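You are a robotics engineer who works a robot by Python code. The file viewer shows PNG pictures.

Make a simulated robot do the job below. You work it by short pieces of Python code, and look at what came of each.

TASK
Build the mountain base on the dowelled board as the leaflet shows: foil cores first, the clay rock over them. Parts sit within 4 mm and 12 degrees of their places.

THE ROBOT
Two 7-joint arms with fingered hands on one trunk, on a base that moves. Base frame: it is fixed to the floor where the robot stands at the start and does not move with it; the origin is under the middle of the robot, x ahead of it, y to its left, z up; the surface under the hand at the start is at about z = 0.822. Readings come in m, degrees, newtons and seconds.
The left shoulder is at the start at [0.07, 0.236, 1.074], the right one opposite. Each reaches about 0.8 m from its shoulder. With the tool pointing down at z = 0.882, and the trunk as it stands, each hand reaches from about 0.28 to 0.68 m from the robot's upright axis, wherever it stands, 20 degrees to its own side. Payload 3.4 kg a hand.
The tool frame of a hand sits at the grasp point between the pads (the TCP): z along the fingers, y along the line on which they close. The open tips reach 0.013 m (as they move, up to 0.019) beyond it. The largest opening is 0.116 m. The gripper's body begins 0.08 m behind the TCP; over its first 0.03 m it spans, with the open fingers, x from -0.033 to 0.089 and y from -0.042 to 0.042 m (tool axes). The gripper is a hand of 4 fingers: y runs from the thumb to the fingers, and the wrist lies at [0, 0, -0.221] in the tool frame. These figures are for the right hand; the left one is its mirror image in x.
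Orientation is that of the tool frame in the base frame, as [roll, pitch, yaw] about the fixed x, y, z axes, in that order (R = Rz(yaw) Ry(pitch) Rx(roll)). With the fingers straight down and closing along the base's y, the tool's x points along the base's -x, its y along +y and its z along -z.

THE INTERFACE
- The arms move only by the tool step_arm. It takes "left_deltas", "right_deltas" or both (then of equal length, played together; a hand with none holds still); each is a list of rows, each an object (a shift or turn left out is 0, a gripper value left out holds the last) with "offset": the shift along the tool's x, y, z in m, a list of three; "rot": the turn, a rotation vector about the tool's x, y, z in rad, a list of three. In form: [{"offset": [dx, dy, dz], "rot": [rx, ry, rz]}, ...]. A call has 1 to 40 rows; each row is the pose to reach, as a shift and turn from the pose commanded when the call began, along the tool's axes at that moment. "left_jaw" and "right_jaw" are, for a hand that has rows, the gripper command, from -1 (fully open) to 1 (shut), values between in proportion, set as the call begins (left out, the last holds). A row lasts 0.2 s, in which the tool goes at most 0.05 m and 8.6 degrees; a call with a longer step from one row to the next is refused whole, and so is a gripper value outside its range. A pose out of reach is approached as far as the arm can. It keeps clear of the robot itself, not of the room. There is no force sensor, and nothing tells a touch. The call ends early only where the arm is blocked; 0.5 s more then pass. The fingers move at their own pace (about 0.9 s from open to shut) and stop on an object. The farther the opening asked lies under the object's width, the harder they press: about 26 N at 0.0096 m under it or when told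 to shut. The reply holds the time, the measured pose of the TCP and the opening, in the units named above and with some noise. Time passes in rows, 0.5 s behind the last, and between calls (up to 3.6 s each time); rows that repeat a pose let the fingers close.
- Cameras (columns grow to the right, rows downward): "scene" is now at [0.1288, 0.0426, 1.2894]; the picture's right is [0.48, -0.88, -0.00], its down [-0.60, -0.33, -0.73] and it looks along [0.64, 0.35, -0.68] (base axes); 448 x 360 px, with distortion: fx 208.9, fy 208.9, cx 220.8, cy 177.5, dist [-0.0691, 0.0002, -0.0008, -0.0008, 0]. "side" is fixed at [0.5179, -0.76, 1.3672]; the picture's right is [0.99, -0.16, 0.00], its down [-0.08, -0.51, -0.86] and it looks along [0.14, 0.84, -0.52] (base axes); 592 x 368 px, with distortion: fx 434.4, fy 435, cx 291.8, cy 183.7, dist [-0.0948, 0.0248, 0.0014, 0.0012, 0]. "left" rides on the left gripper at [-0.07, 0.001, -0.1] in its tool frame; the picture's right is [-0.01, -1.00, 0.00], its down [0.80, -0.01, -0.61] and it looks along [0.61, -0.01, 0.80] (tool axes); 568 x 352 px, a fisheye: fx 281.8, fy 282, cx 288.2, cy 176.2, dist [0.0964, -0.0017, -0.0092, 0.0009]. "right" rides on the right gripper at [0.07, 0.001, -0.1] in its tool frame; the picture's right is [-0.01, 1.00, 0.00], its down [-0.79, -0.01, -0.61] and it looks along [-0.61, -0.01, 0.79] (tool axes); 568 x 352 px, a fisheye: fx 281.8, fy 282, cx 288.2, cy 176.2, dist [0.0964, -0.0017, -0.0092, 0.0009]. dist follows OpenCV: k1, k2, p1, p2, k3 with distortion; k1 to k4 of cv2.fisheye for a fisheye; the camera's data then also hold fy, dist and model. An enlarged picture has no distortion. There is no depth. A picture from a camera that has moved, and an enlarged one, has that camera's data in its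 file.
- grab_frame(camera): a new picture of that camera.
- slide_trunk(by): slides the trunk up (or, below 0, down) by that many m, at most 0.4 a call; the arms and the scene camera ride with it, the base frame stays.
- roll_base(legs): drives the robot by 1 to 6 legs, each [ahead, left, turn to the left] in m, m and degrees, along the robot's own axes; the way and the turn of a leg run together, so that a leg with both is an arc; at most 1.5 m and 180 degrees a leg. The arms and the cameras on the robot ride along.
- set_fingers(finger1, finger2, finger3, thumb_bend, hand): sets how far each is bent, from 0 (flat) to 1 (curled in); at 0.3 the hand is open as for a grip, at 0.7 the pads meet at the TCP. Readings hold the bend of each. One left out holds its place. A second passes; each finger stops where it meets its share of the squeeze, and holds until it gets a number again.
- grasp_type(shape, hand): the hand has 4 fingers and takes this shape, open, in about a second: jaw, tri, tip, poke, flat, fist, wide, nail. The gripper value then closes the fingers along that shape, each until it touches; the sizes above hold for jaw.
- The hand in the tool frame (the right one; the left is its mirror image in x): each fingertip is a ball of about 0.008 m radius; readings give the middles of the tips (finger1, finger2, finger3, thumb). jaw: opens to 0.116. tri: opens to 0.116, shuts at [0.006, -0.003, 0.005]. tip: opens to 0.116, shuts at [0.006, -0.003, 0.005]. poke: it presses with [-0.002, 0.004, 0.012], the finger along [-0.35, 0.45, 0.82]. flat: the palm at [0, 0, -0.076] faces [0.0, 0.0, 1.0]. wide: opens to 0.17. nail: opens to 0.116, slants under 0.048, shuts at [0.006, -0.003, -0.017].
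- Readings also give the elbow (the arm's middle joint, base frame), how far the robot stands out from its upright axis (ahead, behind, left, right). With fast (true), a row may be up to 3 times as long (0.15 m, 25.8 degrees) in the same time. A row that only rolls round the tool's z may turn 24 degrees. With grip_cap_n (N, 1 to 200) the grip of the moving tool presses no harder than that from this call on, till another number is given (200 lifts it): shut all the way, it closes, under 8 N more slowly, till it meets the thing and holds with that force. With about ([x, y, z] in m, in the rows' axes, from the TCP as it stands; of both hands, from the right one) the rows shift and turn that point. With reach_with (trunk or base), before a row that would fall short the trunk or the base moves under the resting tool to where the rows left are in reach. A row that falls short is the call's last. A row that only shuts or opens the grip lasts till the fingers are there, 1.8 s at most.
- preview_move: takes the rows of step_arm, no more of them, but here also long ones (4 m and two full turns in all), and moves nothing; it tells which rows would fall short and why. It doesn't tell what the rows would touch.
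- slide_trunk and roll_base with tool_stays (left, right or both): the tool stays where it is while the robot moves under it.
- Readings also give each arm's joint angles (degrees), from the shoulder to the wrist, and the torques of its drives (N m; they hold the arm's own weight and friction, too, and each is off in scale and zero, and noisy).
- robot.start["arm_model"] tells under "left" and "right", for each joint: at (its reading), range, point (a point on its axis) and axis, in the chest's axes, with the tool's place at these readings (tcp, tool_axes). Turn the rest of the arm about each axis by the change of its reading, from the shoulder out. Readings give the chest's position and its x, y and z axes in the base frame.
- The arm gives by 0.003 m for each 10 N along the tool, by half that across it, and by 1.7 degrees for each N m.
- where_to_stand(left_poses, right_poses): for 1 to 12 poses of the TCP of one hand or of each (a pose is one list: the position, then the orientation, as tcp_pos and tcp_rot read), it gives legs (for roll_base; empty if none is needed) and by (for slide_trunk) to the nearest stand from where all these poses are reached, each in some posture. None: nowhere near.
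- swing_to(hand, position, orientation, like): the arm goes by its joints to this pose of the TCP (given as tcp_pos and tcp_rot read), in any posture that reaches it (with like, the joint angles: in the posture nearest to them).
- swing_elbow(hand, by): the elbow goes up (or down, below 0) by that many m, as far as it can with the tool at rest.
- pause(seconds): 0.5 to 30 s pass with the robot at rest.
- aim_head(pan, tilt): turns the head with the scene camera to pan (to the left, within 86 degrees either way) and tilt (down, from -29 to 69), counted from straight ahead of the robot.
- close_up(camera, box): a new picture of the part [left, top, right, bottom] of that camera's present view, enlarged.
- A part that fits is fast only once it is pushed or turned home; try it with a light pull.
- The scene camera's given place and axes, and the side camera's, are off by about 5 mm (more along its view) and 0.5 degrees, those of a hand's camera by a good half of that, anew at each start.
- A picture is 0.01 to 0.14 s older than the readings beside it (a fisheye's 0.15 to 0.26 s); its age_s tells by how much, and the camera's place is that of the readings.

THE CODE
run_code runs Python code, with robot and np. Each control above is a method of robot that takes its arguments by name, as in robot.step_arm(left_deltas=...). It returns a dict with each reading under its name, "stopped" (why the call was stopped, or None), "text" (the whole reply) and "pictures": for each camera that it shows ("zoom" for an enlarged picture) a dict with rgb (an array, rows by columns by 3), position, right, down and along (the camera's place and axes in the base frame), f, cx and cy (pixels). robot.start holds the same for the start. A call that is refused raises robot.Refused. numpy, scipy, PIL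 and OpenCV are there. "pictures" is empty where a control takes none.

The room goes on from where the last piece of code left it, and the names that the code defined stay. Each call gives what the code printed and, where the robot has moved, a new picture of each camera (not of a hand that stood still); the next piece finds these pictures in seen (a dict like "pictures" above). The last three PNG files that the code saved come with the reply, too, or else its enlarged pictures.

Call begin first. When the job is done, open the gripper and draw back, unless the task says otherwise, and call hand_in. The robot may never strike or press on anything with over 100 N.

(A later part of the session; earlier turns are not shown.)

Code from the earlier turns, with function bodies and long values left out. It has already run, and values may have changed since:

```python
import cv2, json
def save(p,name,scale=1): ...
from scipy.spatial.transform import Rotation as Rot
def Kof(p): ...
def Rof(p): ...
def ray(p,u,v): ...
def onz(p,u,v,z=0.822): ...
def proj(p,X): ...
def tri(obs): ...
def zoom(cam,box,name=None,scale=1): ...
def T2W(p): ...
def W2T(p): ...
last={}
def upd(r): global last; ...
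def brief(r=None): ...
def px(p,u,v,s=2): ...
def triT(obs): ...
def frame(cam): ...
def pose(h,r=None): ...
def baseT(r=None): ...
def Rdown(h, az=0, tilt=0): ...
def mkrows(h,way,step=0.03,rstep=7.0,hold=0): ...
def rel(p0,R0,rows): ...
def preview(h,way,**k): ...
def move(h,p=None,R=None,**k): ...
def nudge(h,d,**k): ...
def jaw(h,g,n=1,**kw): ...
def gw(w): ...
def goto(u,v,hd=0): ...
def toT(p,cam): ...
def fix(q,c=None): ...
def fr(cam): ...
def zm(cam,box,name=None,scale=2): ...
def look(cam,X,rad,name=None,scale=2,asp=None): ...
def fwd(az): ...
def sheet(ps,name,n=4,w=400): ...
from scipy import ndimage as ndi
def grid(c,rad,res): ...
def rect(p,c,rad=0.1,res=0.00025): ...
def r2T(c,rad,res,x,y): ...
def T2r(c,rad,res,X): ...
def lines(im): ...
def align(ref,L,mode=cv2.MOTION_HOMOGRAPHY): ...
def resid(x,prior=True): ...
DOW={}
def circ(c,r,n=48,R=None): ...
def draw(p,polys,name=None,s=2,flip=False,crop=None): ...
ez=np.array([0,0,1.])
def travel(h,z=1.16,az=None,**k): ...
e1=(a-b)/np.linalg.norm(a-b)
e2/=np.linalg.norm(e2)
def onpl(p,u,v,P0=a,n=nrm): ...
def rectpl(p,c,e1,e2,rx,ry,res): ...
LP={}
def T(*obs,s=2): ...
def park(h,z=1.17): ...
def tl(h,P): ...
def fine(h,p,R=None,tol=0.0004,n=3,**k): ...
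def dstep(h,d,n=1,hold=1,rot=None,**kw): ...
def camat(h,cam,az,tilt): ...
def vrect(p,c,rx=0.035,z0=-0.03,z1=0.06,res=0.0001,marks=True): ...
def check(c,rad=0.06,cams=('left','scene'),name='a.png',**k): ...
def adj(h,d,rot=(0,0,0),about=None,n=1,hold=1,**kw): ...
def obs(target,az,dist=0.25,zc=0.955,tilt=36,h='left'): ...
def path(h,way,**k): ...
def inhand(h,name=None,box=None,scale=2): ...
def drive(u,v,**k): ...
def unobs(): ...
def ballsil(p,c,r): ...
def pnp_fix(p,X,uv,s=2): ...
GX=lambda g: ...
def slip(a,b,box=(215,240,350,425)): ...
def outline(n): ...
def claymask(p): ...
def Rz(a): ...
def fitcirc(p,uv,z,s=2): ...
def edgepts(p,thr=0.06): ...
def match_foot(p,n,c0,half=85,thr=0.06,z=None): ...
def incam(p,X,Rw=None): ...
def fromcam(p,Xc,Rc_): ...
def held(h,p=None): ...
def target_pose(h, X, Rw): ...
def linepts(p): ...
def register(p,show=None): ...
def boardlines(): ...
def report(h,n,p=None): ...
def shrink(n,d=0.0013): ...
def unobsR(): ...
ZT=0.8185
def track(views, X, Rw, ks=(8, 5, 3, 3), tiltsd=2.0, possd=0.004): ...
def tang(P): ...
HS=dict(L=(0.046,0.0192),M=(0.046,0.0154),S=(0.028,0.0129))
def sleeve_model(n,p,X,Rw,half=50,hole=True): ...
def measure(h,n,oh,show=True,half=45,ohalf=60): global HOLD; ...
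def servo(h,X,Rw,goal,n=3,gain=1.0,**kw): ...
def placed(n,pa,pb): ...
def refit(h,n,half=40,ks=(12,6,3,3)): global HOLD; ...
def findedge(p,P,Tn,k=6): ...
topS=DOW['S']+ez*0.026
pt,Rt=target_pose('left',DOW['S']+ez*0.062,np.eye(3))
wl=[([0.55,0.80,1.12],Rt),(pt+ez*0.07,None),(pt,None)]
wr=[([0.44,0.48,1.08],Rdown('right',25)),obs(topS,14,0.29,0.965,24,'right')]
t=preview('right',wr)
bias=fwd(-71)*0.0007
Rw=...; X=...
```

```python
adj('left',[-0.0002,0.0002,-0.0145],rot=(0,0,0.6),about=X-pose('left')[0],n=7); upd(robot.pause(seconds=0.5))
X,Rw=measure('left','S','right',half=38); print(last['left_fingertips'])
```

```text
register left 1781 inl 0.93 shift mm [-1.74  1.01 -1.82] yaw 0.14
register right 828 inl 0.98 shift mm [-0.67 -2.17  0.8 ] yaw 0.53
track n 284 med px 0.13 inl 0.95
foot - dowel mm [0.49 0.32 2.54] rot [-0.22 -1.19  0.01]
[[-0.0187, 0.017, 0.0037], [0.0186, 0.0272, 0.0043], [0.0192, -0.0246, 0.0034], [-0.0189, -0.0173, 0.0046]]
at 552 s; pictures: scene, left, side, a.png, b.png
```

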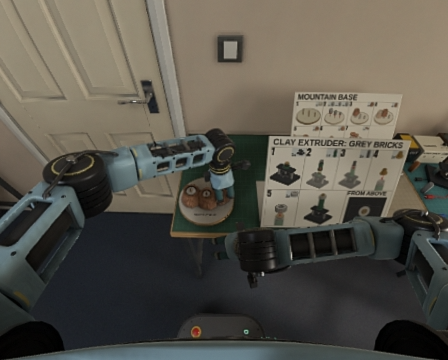

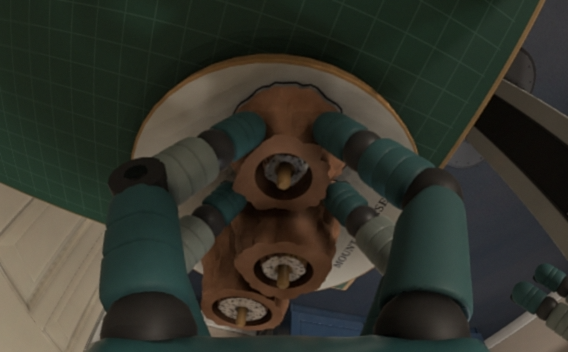

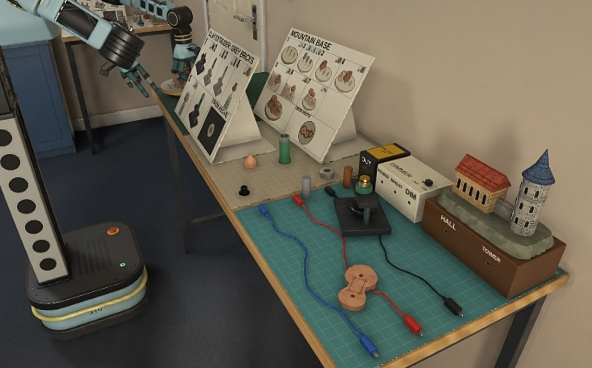

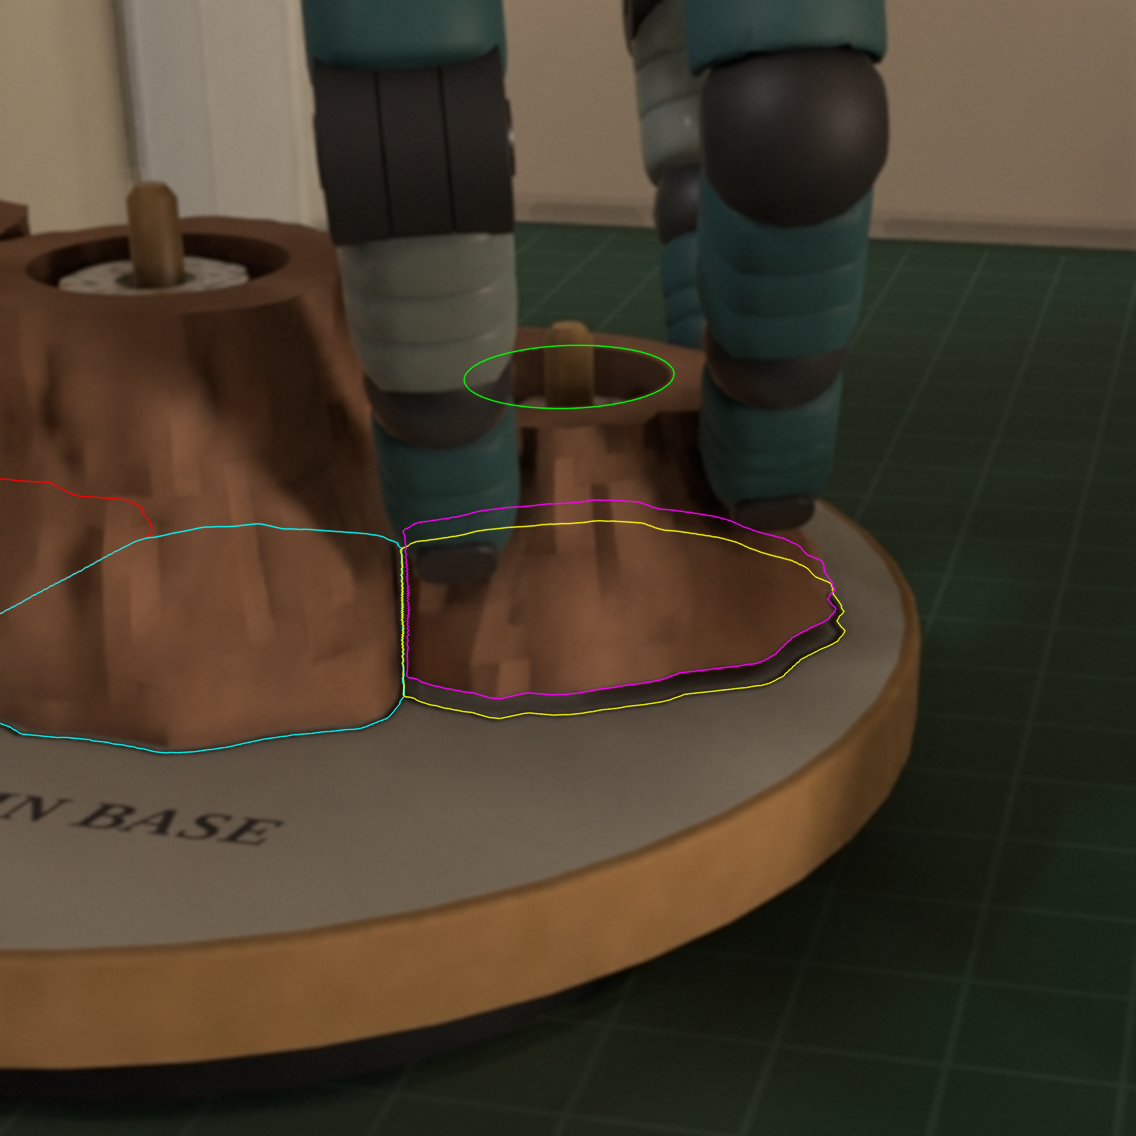

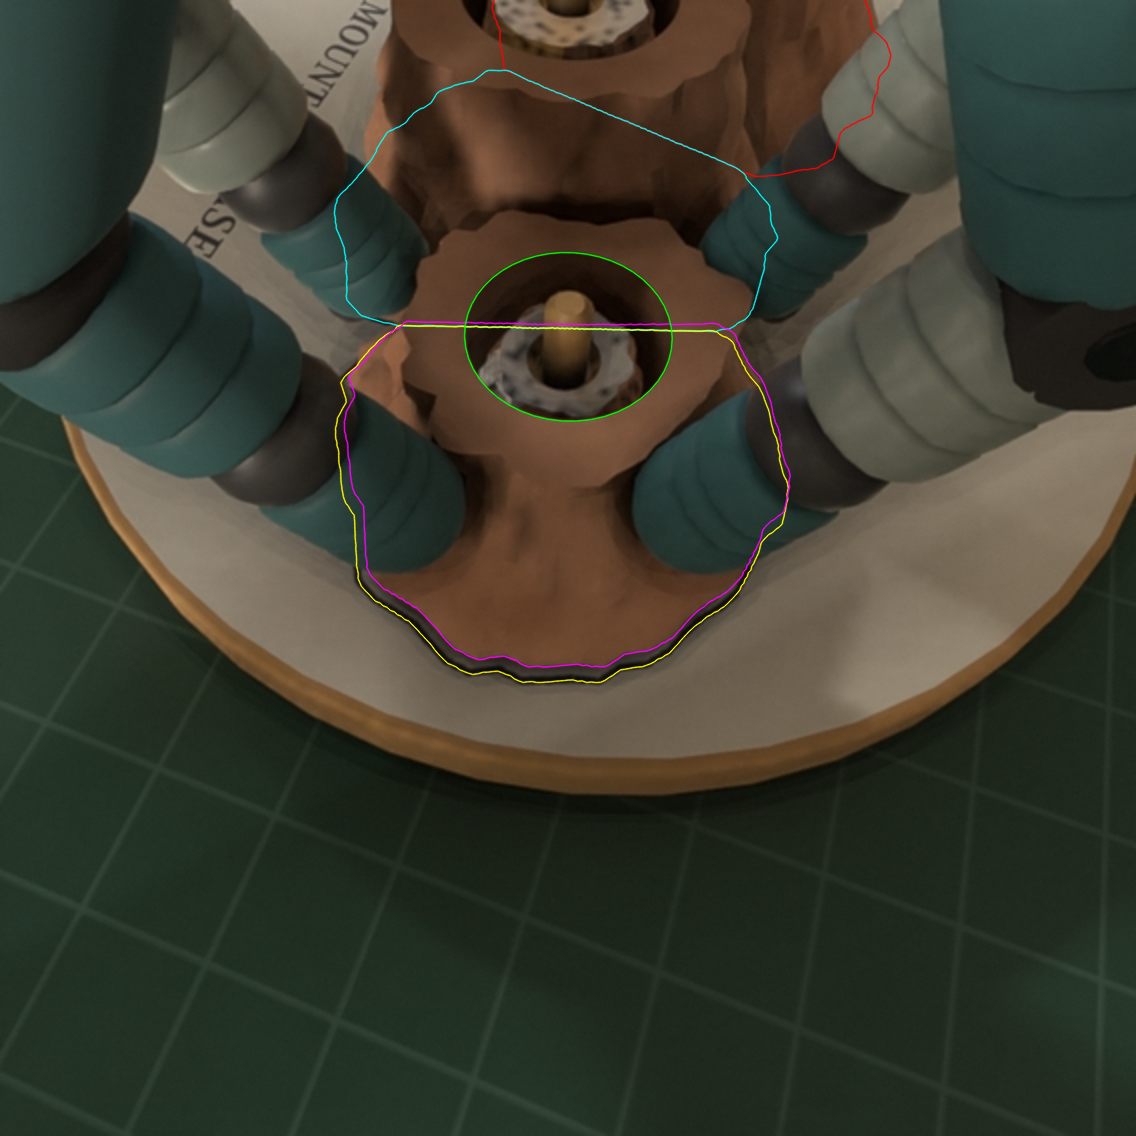

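```python
print(dstep('left',[-0.0004,-0.0004,-0.0034],n=3,hold=2))
jaw('left',gw(0.066),n=2)
print(dstep('left',fwd(-71)*0.002+ez*0.004,n=2,hold=0))
print(dstep('left',[0,0,0.10],n=9)); upd(robot.pause(seconds=0.5))
po=register(look('right',DOW['M']+ez*0.02-[0,0.02,0],0.10)); pl_=register(look('left',DOW['S']+ez*0.02+[0,0.02,0],0.085))
pl=[DOW[n]+shrink(n,0.001) for n in 'LMS']+[circ(DOW[n]+ez*HS[n][0],HS[n][1]) for n in 'LMS']
draw(po,[],'a.png',flip=True); draw(pl_,pl,'b.png',flip=True)
```

```text
[-0.0005 -0.0005 -0.0021]
[ 0.0011 -0.0013  0.0035]
[-0.0011  0.0007  0.1006]
register right 2062 inl 0.99 shift mm [ 0.02  0.3  -0.03] yaw 0.08
register left 2448 inl 1.0 shift mm [-1.46  0.49 -1.04] yaw 0.03
at 559 s; pictures: scene, left, side, a.png, b.png
```

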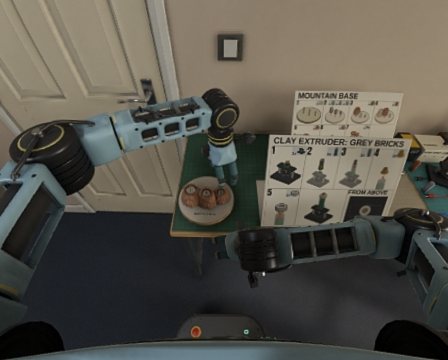

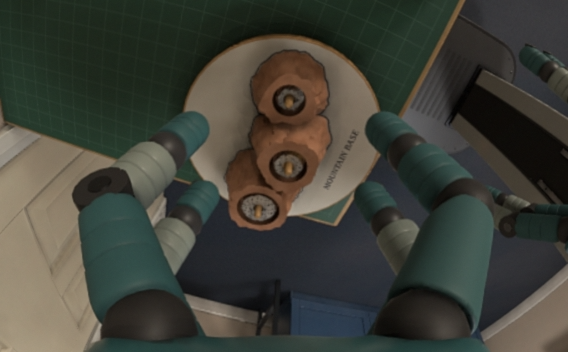

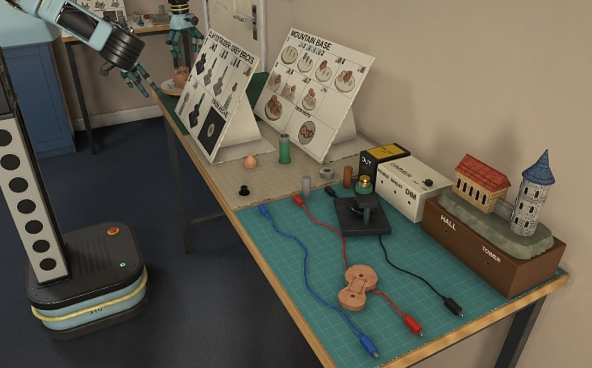

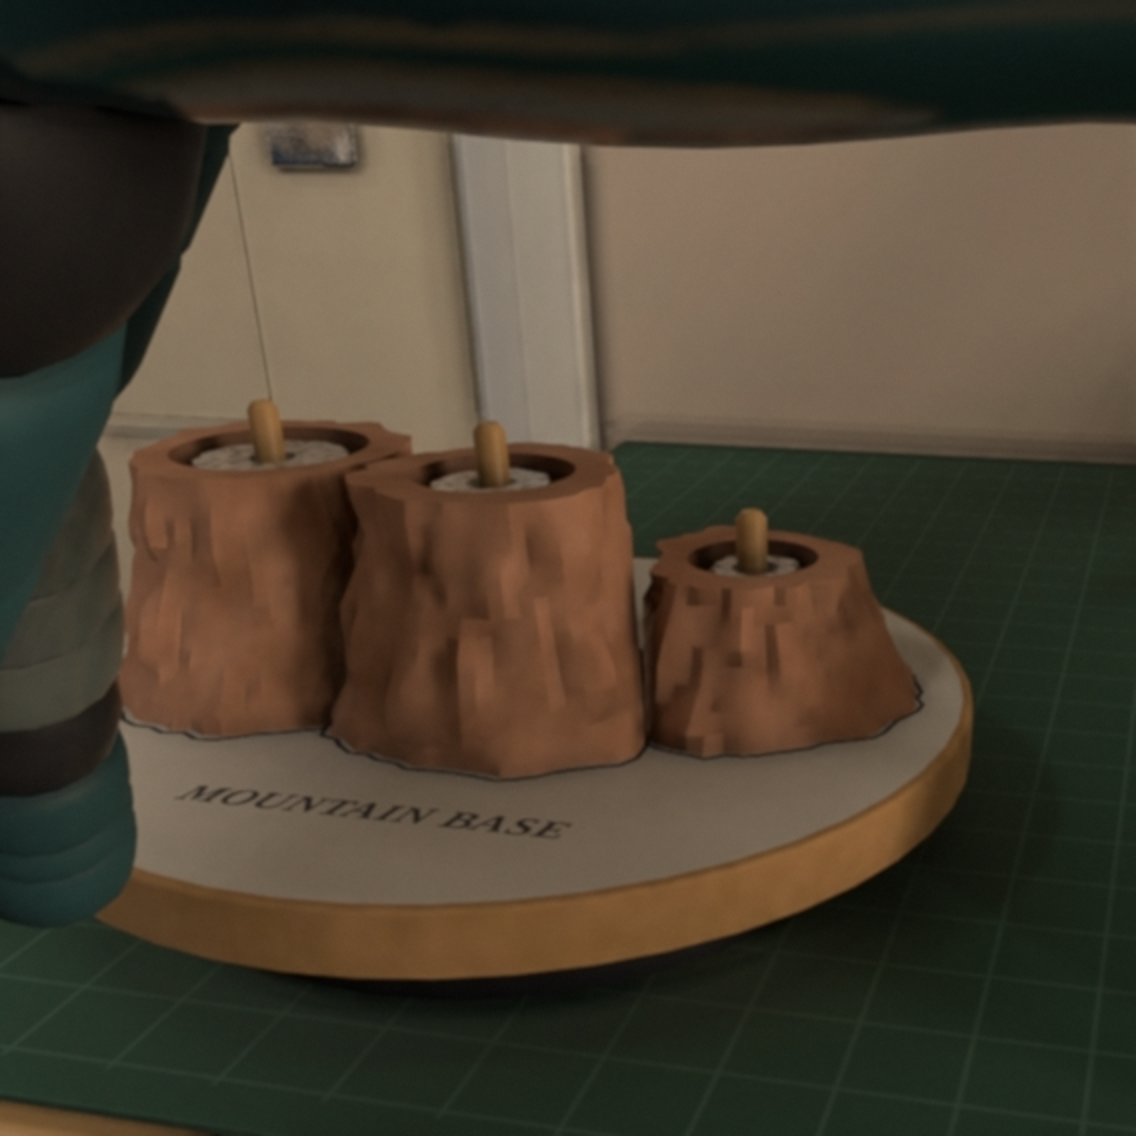

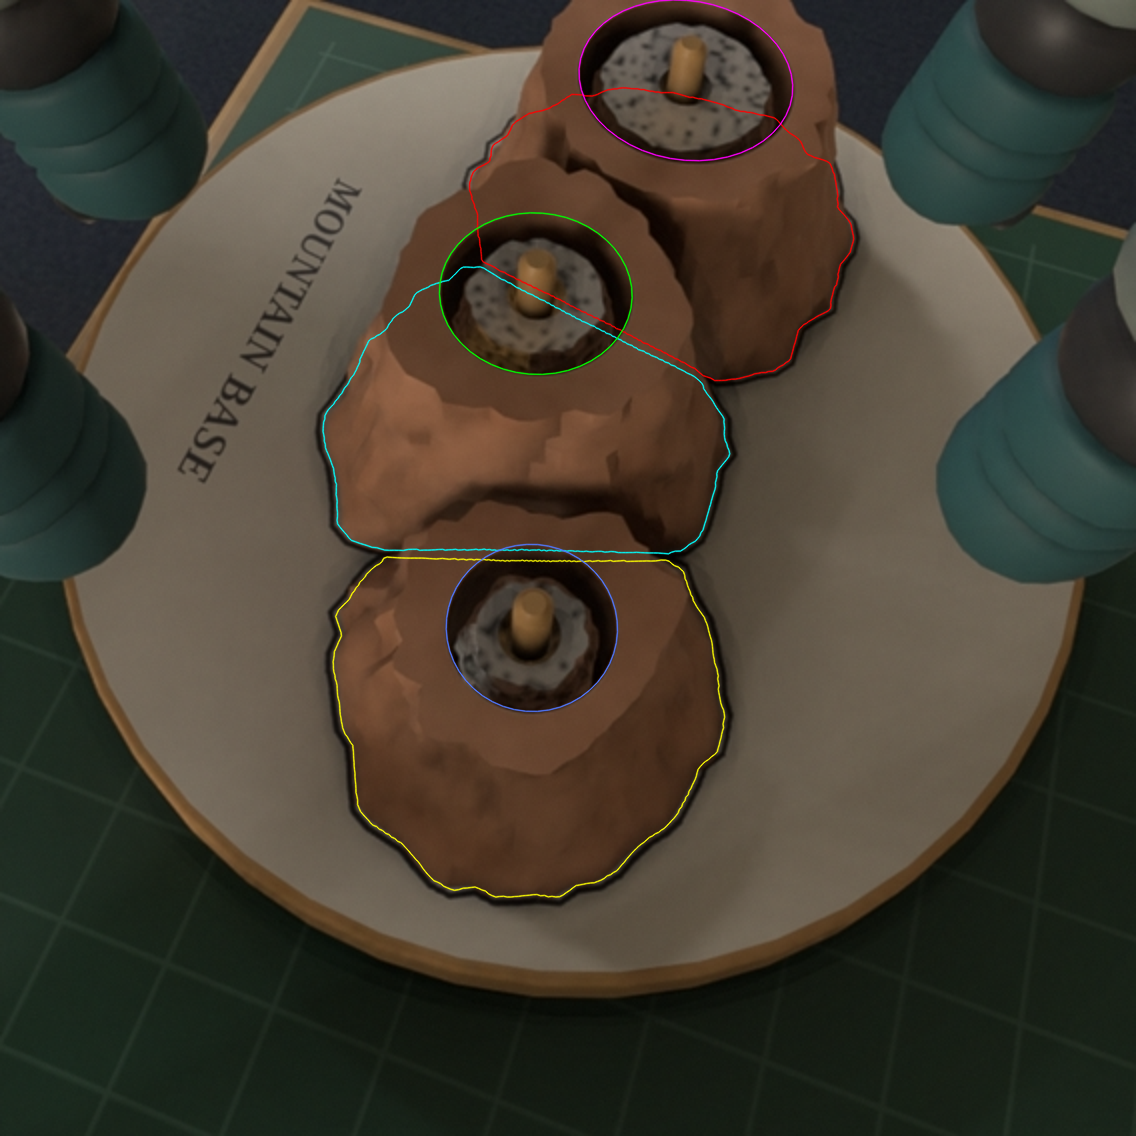

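```python
STOP=pl_; SFRONT=po
unobsR()
path('left',[([0.55,0.80,1.10],Rdown('left',40))],left_jaw=-1); park('left')
drive(0.22,0.06)
upd(robot.aim_head(pan=0,tilt=50))
for n in LP: print(n,LP[n][1])
w=[([0.66,0.27,1.17],Rdown('left',0)),([0.775,0.25,1.15],None),([0.785,0.25,1.05],None)]
t=preview('left',w); print(t[:200]); assert 'every row' in t
path('left',w,step=0.025); upd(robot.pause(seconds=1)); brief()
LF2=fr('left'); save(LF2,'a.png',2)
```

```text
t 576.3 stopped None base [0.1891, 0.1214, 17.6] baseT [0.2171 0.0582] chest z 1.259
  left T [0.5538 0.3503 1.1707] rpyT [179.9   0.1  -1.2] w 0.1159 q [99.8, 80.4, -72.2, 128.9, 109.5, -110.0, -38.6]
  right T [ 0.5422 -0.2507  1.1695] rpyT [-179.8    0.2 -121.1] w 0.1157 q [96.1, 84.0, -68.1, 130.6, -70.6, 110.3, 81.0]
above [0.7975 0.0912 0.8608]
final [0.7907 0.2918 0.8653]
s6 [0.8322 0.2453 0.9304]
s7 [0.8422 0.1404 0.9386]
s2 [0.8831 0.2454 1.0146]
s5 [0.828  0.349  0.9317]
every row is in reach
left fingertips at the last pose, as now bent (base frame): [[0.674, 0.408, 1.045], [0.71, 0.418, 1.044], [0.67, 0.545, 1.045], [0.634, 0.533, 1.044]]
t 582.0 stopped None base [0.1892, 0.1214, 17.6] baseT [0.2172 0.0581] chest z 1.2573
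  left T [0.7857 0.2491 1.0495] rpyT [-179.9    0.2   -0.1] w 0.1159 q [88.9, 33.9, -85.6, 73.2, 88.2, -93.5, -50.6]
  right T [ 0.5414 -0.2501  1.1692] rpyT [-179.8    0.3 -121.1] w 0.1157 q [97.7, 84.1, -69.3, 130.7, -70.3, 110.3, 81.1]
at 582 s; pictures: scene, right, left, side, a.png
```

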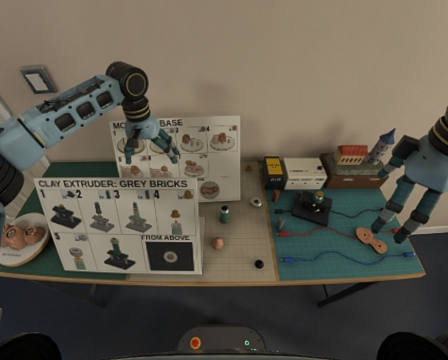

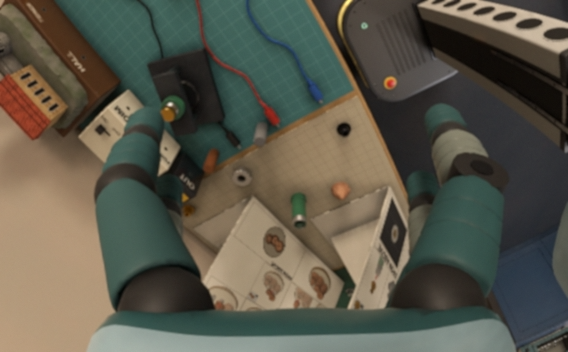

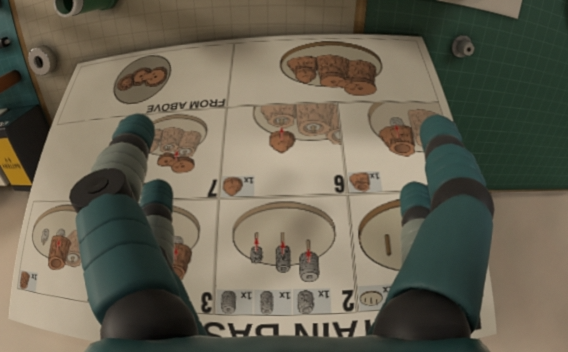

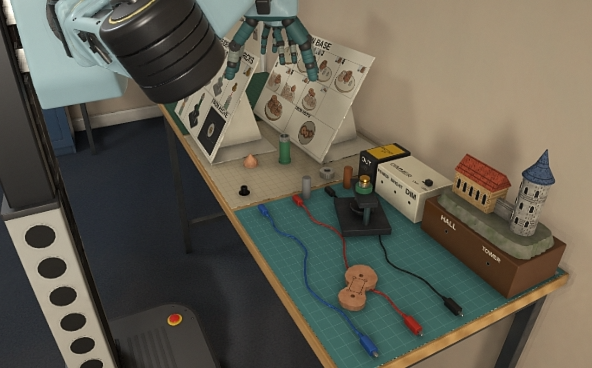

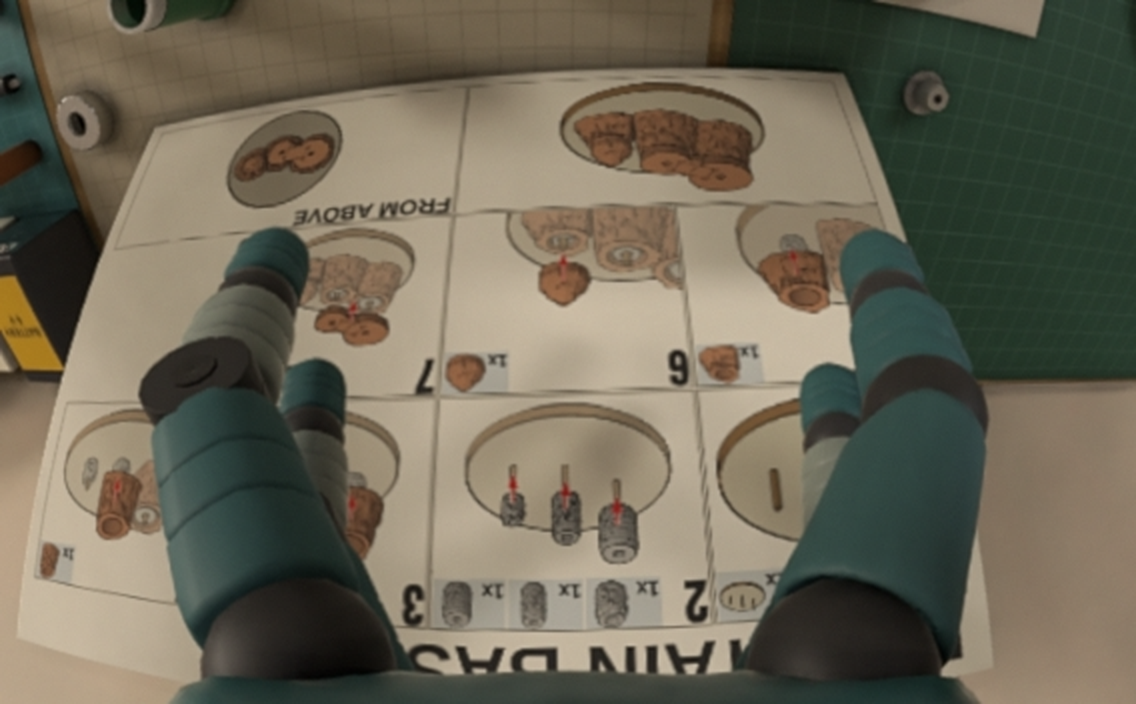

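```python
E1v,E2v=e1.copy(),e2.copy()
print(e1,e2)
def leafshot(cam,c,rx,ry,res=0.00005):
    p=look(cam,c,max(rx,ry)*1.05); return p,rectpl(p,c,E1v,E2v,rx,ry,res)
LQ={}
c6=onpl(LF2,281,132); LQ['s6']=leafshot('left',c6,0.025,0.03); LQ['s6c']=c6
c6w=onpl(LF2,295,130); LQ['s6w']=leafshot('left',c6w,0.055,0.05,0.0001); LQ['s6wc']=c6w
cf=onpl(LF2,304,70); LQ['f']=leafshot('left',cf,0.025,0.03); LQ['fc']=cf
ci=onpl(LF2,233,186); LQ['i']=leafshot('left',ci,0.0125,0.0125,0.000025)
path('left',[([0.775,0.25,1.16],None)],step=0.025); park('left')
w=[([0.66,-0.06,1.10],Rdown('right',30)),([0.735,0.01,0.965],Rdown('right',30))]
t=preview('right',w); print(t[:200]); assert 'every row' in t
path('right',w,step=0.025); upd(robot.pause(seconds=1))
ca=LP['above'][1]+E1v*0.019+E2v*0.003
LQ['a']=leafshot('right',ca,0.02,0.02,0.00004); LQ['ac']=ca
LQ['aw']=leafshot('right',LP['above'][1],0.04,0.04,0.00008)
save(np.hstack([LQ['s6'][1],LQ['f'][1]]),'a.png',0.9); save(LQ['a'][1],'b.png'); save(LQ['i'][1],'c.png',0.8)
```

```text
[ 0.0475 -0.9989  0.    ] [0.5159 0.0245 0.8563]
every row is in reach
right fingertips at the last pose, as now bent (base frame): [[0.635, 0.263, 0.96], [0.661, 0.291, 0.96], [0.759, 0.202, 0.96], [0.733, 0.174, 0.96]]
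at 591 s; pictures: scene, right, left, side, a.png, b.png, c.png
```

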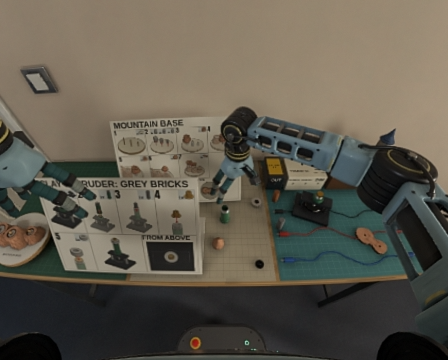

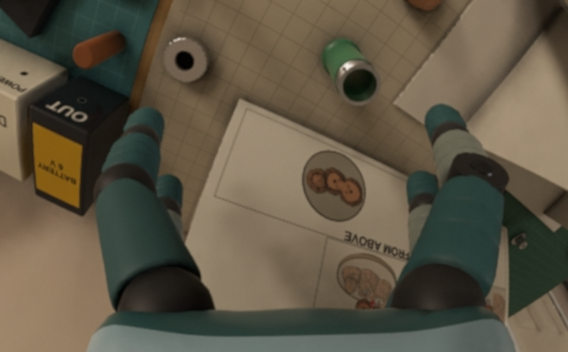

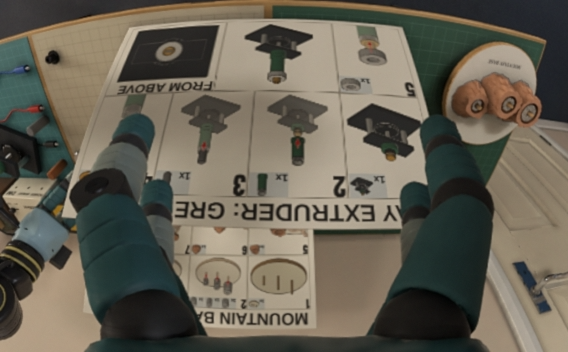

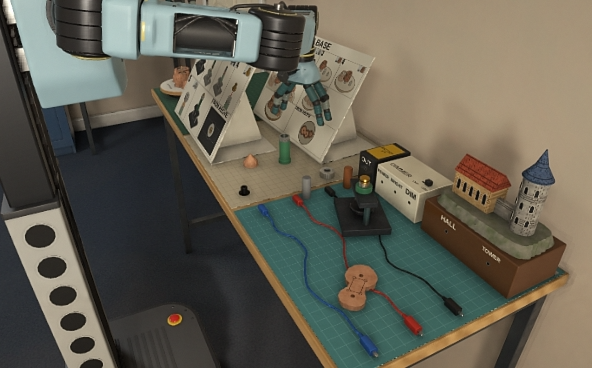

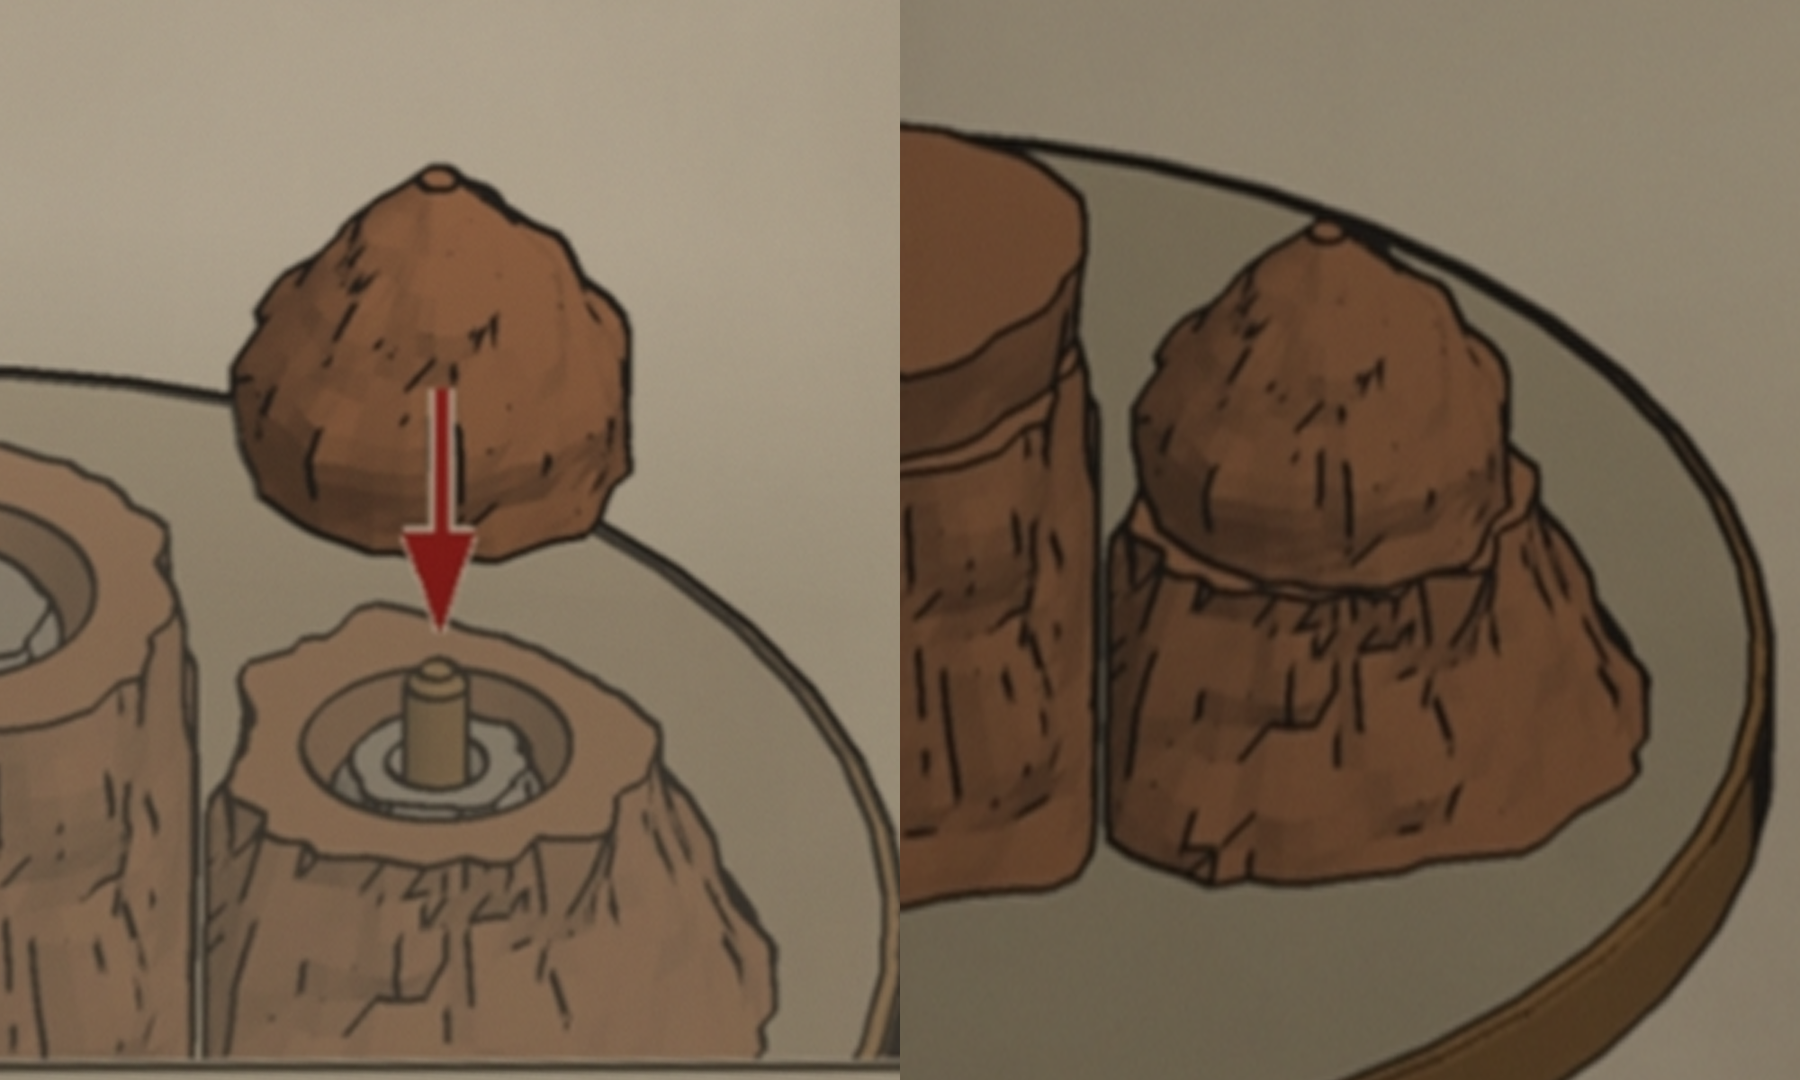

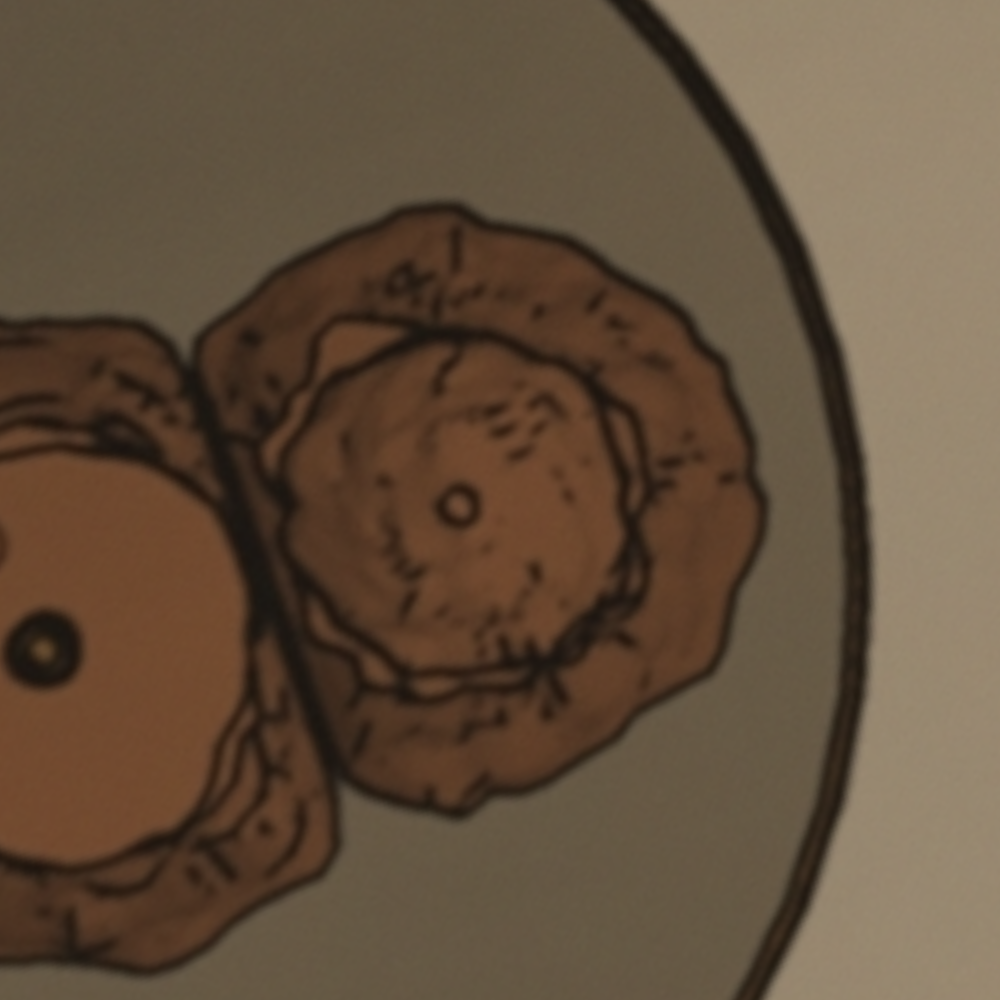

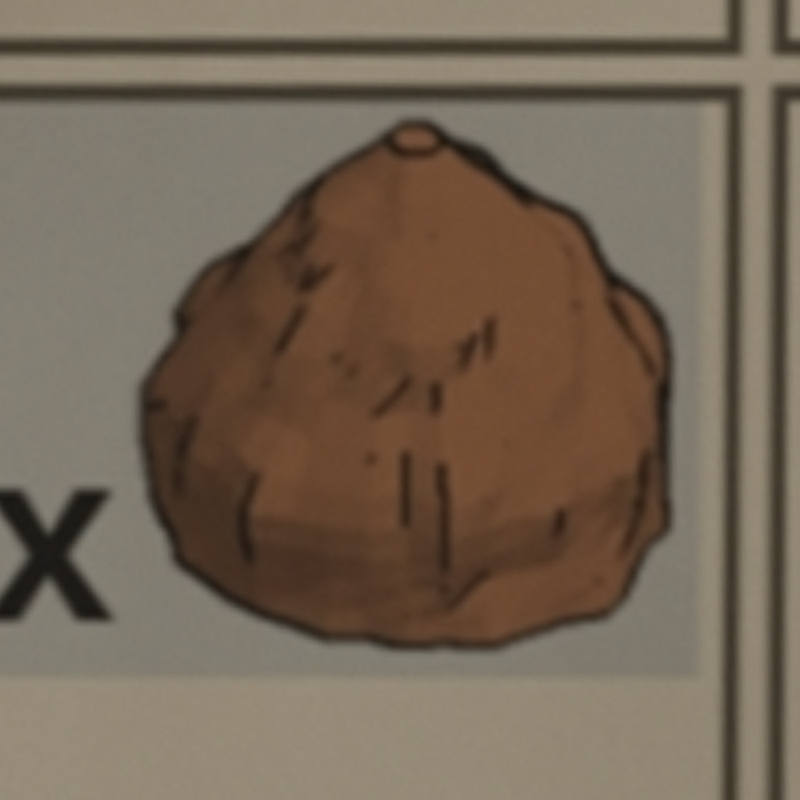

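```python
PK=np.array([0.613,0.0635,ZT])
pc,Rc=camat('right',[0.613,0.0635,1.13],180,-15)
w=[([0.68,-0.06,1.05],Rdown('right',90)),([0.58,-0.04,1.06],Rdown('right',180)),(pc,Rc)]
t=preview('right',w); print(pc,t[:200]); assert 'every row' in t
path('right',w,step=0.025); upd(robot.pause(seconds=1)); brief()
PT=look('right',PK+ez*0.01,0.03)
im=rect(PT,PK+ez*0.008,0.025,0.00005); save(im,'a.png')
```

```text
[0.5713 0.0635 1.0153] every row is in reach
right fingertips at the last pose, as now bent (base frame): [[0.564, 0.177, 1.014], [0.529, 0.166, 1.004], [0.489, 0.292, 1.005], [0.524, 0.303, 1.015]]
t 599.7 stopped None base [0.1892, 0.1214, 17.6] baseT [0.2172 0.0581] chest z 1.2582
  left T [0.5467 0.3597 1.1669] rpyT [179.8   0.    0.1] w 0.1159 q [96.5, 83.2, -68.5, 130.7, 109.7, -110.3, -38.3]
  right T [0.5723 0.0646 1.014 ] rpyT [-179.6  -14.8   -0.3] w 0.1157 q [87.0, 18.6, -93.4, 121.6, -109.3, 90.8, 13.4]
at 600 s; pictures: scene, right, side, a.png
```

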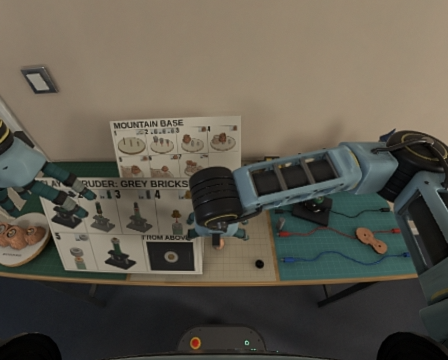

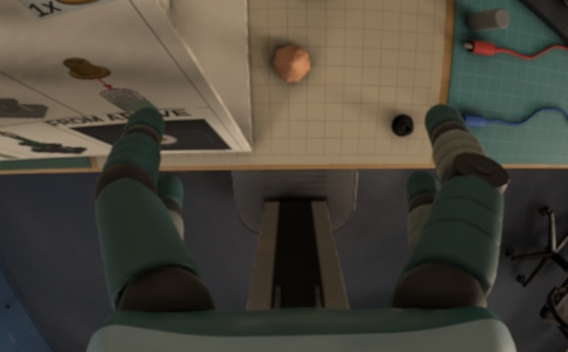

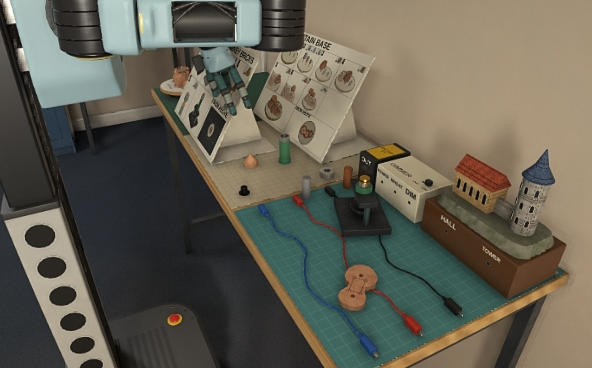

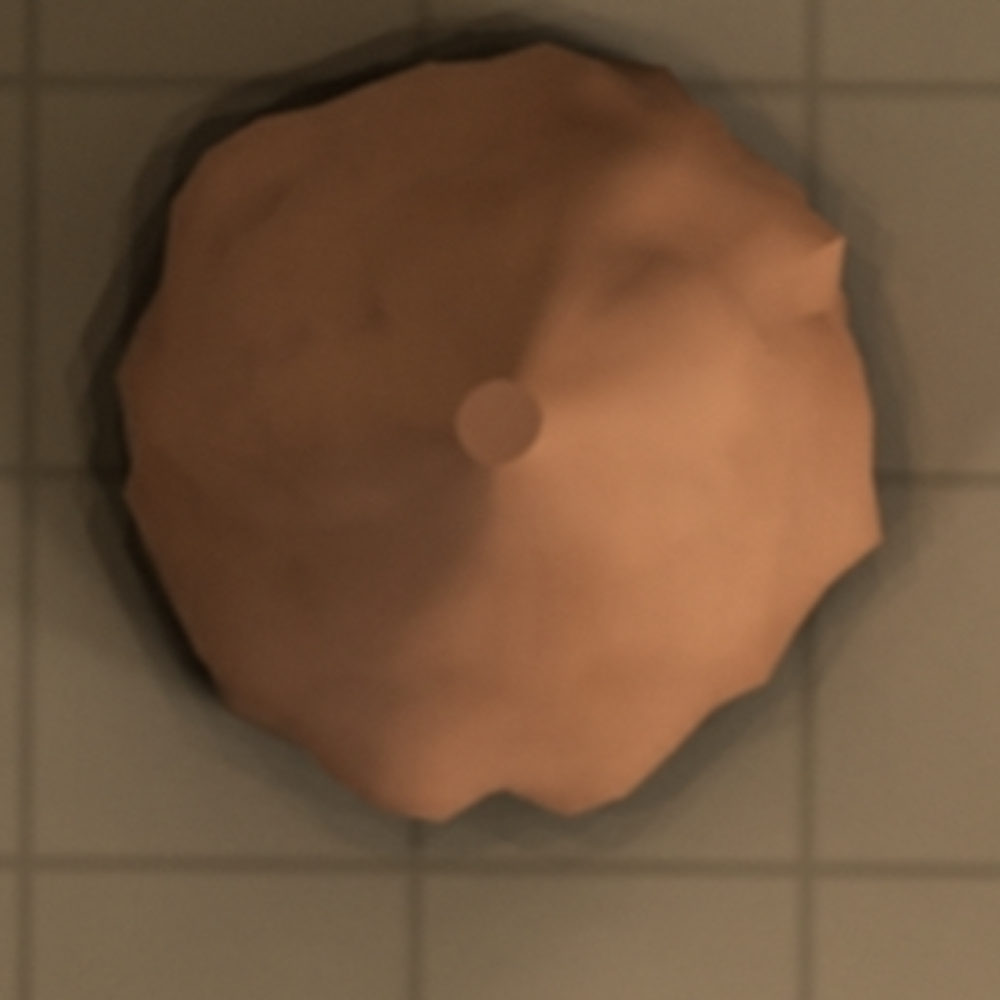

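```python
def polar(img,cx,cy,rr):
    th=np.radians(np.arange(360)); Xs=cx-np.outer(np.sin(th),rr); Ys=cy-np.outer(np.cos(th),rr)
    return ndi.map_coordinates(img,[Ys,Xs],order=1)
f_=cv2.GaussianBlur(im.astype(np.float32),(0,0),2); cm_=(f_[...,0]-f_[...,1])/(f_.sum(2)+10)
rr=np.arange(300,440,1.0); Pp=polar(cm_,499,422,rr); rp=rr[np.argmax(Pp<0.10,axis=1)]*0.00005
PKO=np.c_[rp*np.cos(np.radians(np.arange(360))),rp*np.sin(np.radians(np.arange(360))),0*rp]
PK=np.array([*r2T(PK+ez*0.008,0.025,0.00005,499,422)[:2],ZT]); print(PK,rp.mean(),rp.min(),rp.max())
LA=LQ['a'][1]; g=cv2.GaussianBlur(LA.astype(np.float32).mean(2),(0,0),1.5)
sc0=np.hypot(412,143)/0.04838
best=[]
for a in range(360):
    P=PKO@Rz(a).T
    v=min(ndi.map_coordinates(g,[506+dy-P[:,0]*sc0*s,457+dx-P[:,1]*sc0*s],order=1).mean() for s in(0.96,0.98,1,1.02) for dx in(-3,0,3) for dy in(-3,0,3)); best.append(v)
best=np.array(best); o=np.argsort(best); print([(int(a),round(best[a],1)) for a in o[:8]],'next other',min(best[a] for a in range(360) if abs((a-o[0]+180)%360-180)>8))
aPK=float(o[0]); P=PKO@Rz(aPK).T; I=np.clip(255*(LA/255.)**0.6,0,255).astype(np.uint8).copy()
cv2.polylines(I,[np.c_[457-P[:,1]*sc0,506-P[:,0]*sc0].round().astype(np.int32)],True,(0,255,255),1); save(I[250:760,200:710],'a.png',2)
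```

```text
[0.6169 0.0635 0.8185] 0.01924666666666667 0.01815 0.0204
[(269, np.float32(31.8)), (268, np.float32(31.9)), (270, np.float32(31.9)), (267, np.float32(32.1)), (271, np.float32(32.2)), (266, np.float32(32.5)), (272, np.float32(32.6)), (265, np.float32(33.0))] next other 34.51684
at 600 s; pictures: a.png
```

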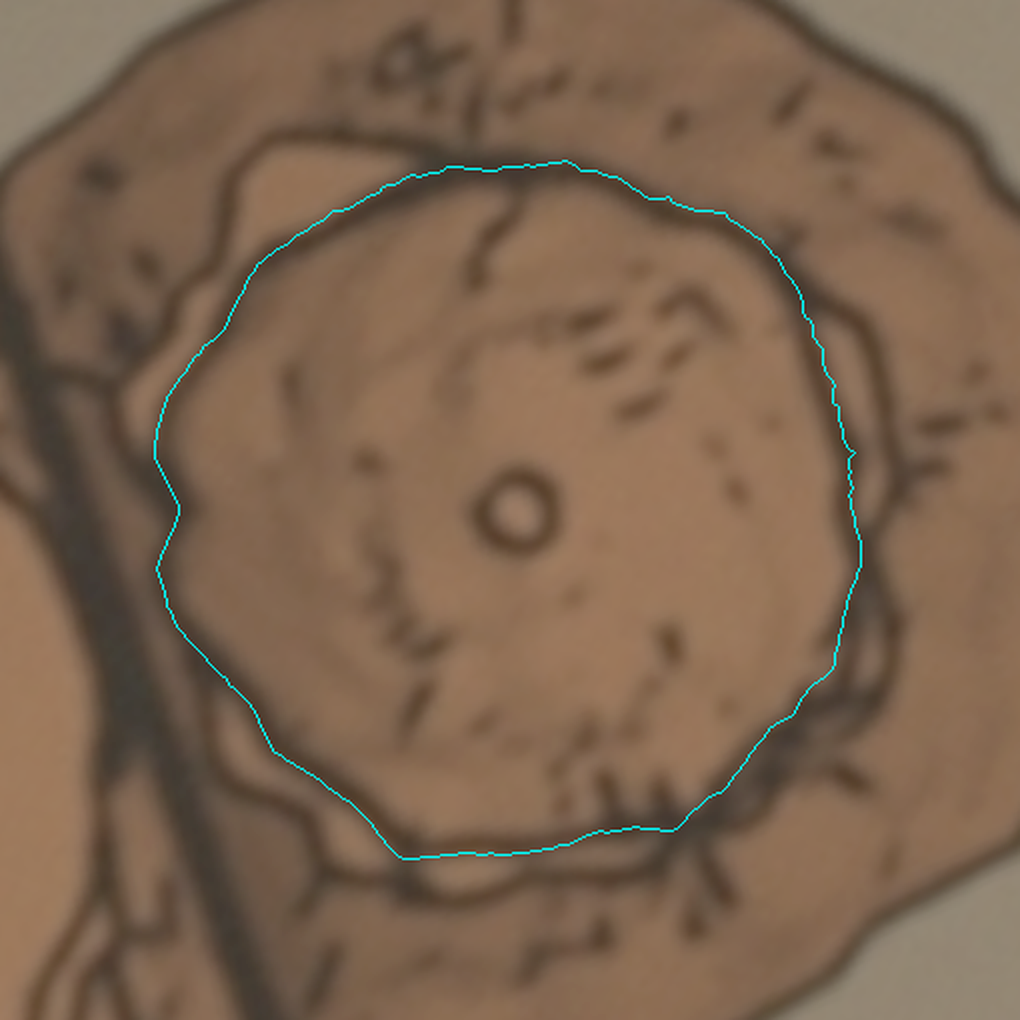

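```python
RG=Rdown('right',91); ph=PK-0.019*fwd(91)
path('right',[([0.57,0.0,1.03],Rdown('right',150)),([0.60,0.02,0.99],RG)],step=0.025,right_jaw=gw(0.052))
path('right',[([ph[0],ph[1]-0.005,0.95],None),([ph[0],ph[1],0.875],None)],step=0.02); upd(robot.pause(seconds=0.7)); brief()
A1=look('right',PK+ez*0.012,0.04); A2=look('scene',PK+ez*0.06,0.12)
draw(A1,[PK+PKO+ez*0.002,circ(PK+ez*0.030,0.002)],'a.png'); draw(A2,[],'b.png')
```

```text
t 605.8 stopped None base [0.1892, 0.1214, 17.6] baseT [0.2172 0.0581] chest z 1.2582
  left T [0.5467 0.3596 1.1669] rpyT [179.8   0.    0.1] w 0.1159 q [96.5, 83.2, -68.5, 130.7, 109.7, -110.3, -38.3]
  right T [0.6161 0.0478 0.8761] rpyT [-179.6   -0.4  -89. ] w 0.0512 q [69.0, 18.8, -95.6, 96.3, -112.0, 80.7, 79.0]
at 606 s; pictures: scene, right, side, a.png, b.png
```

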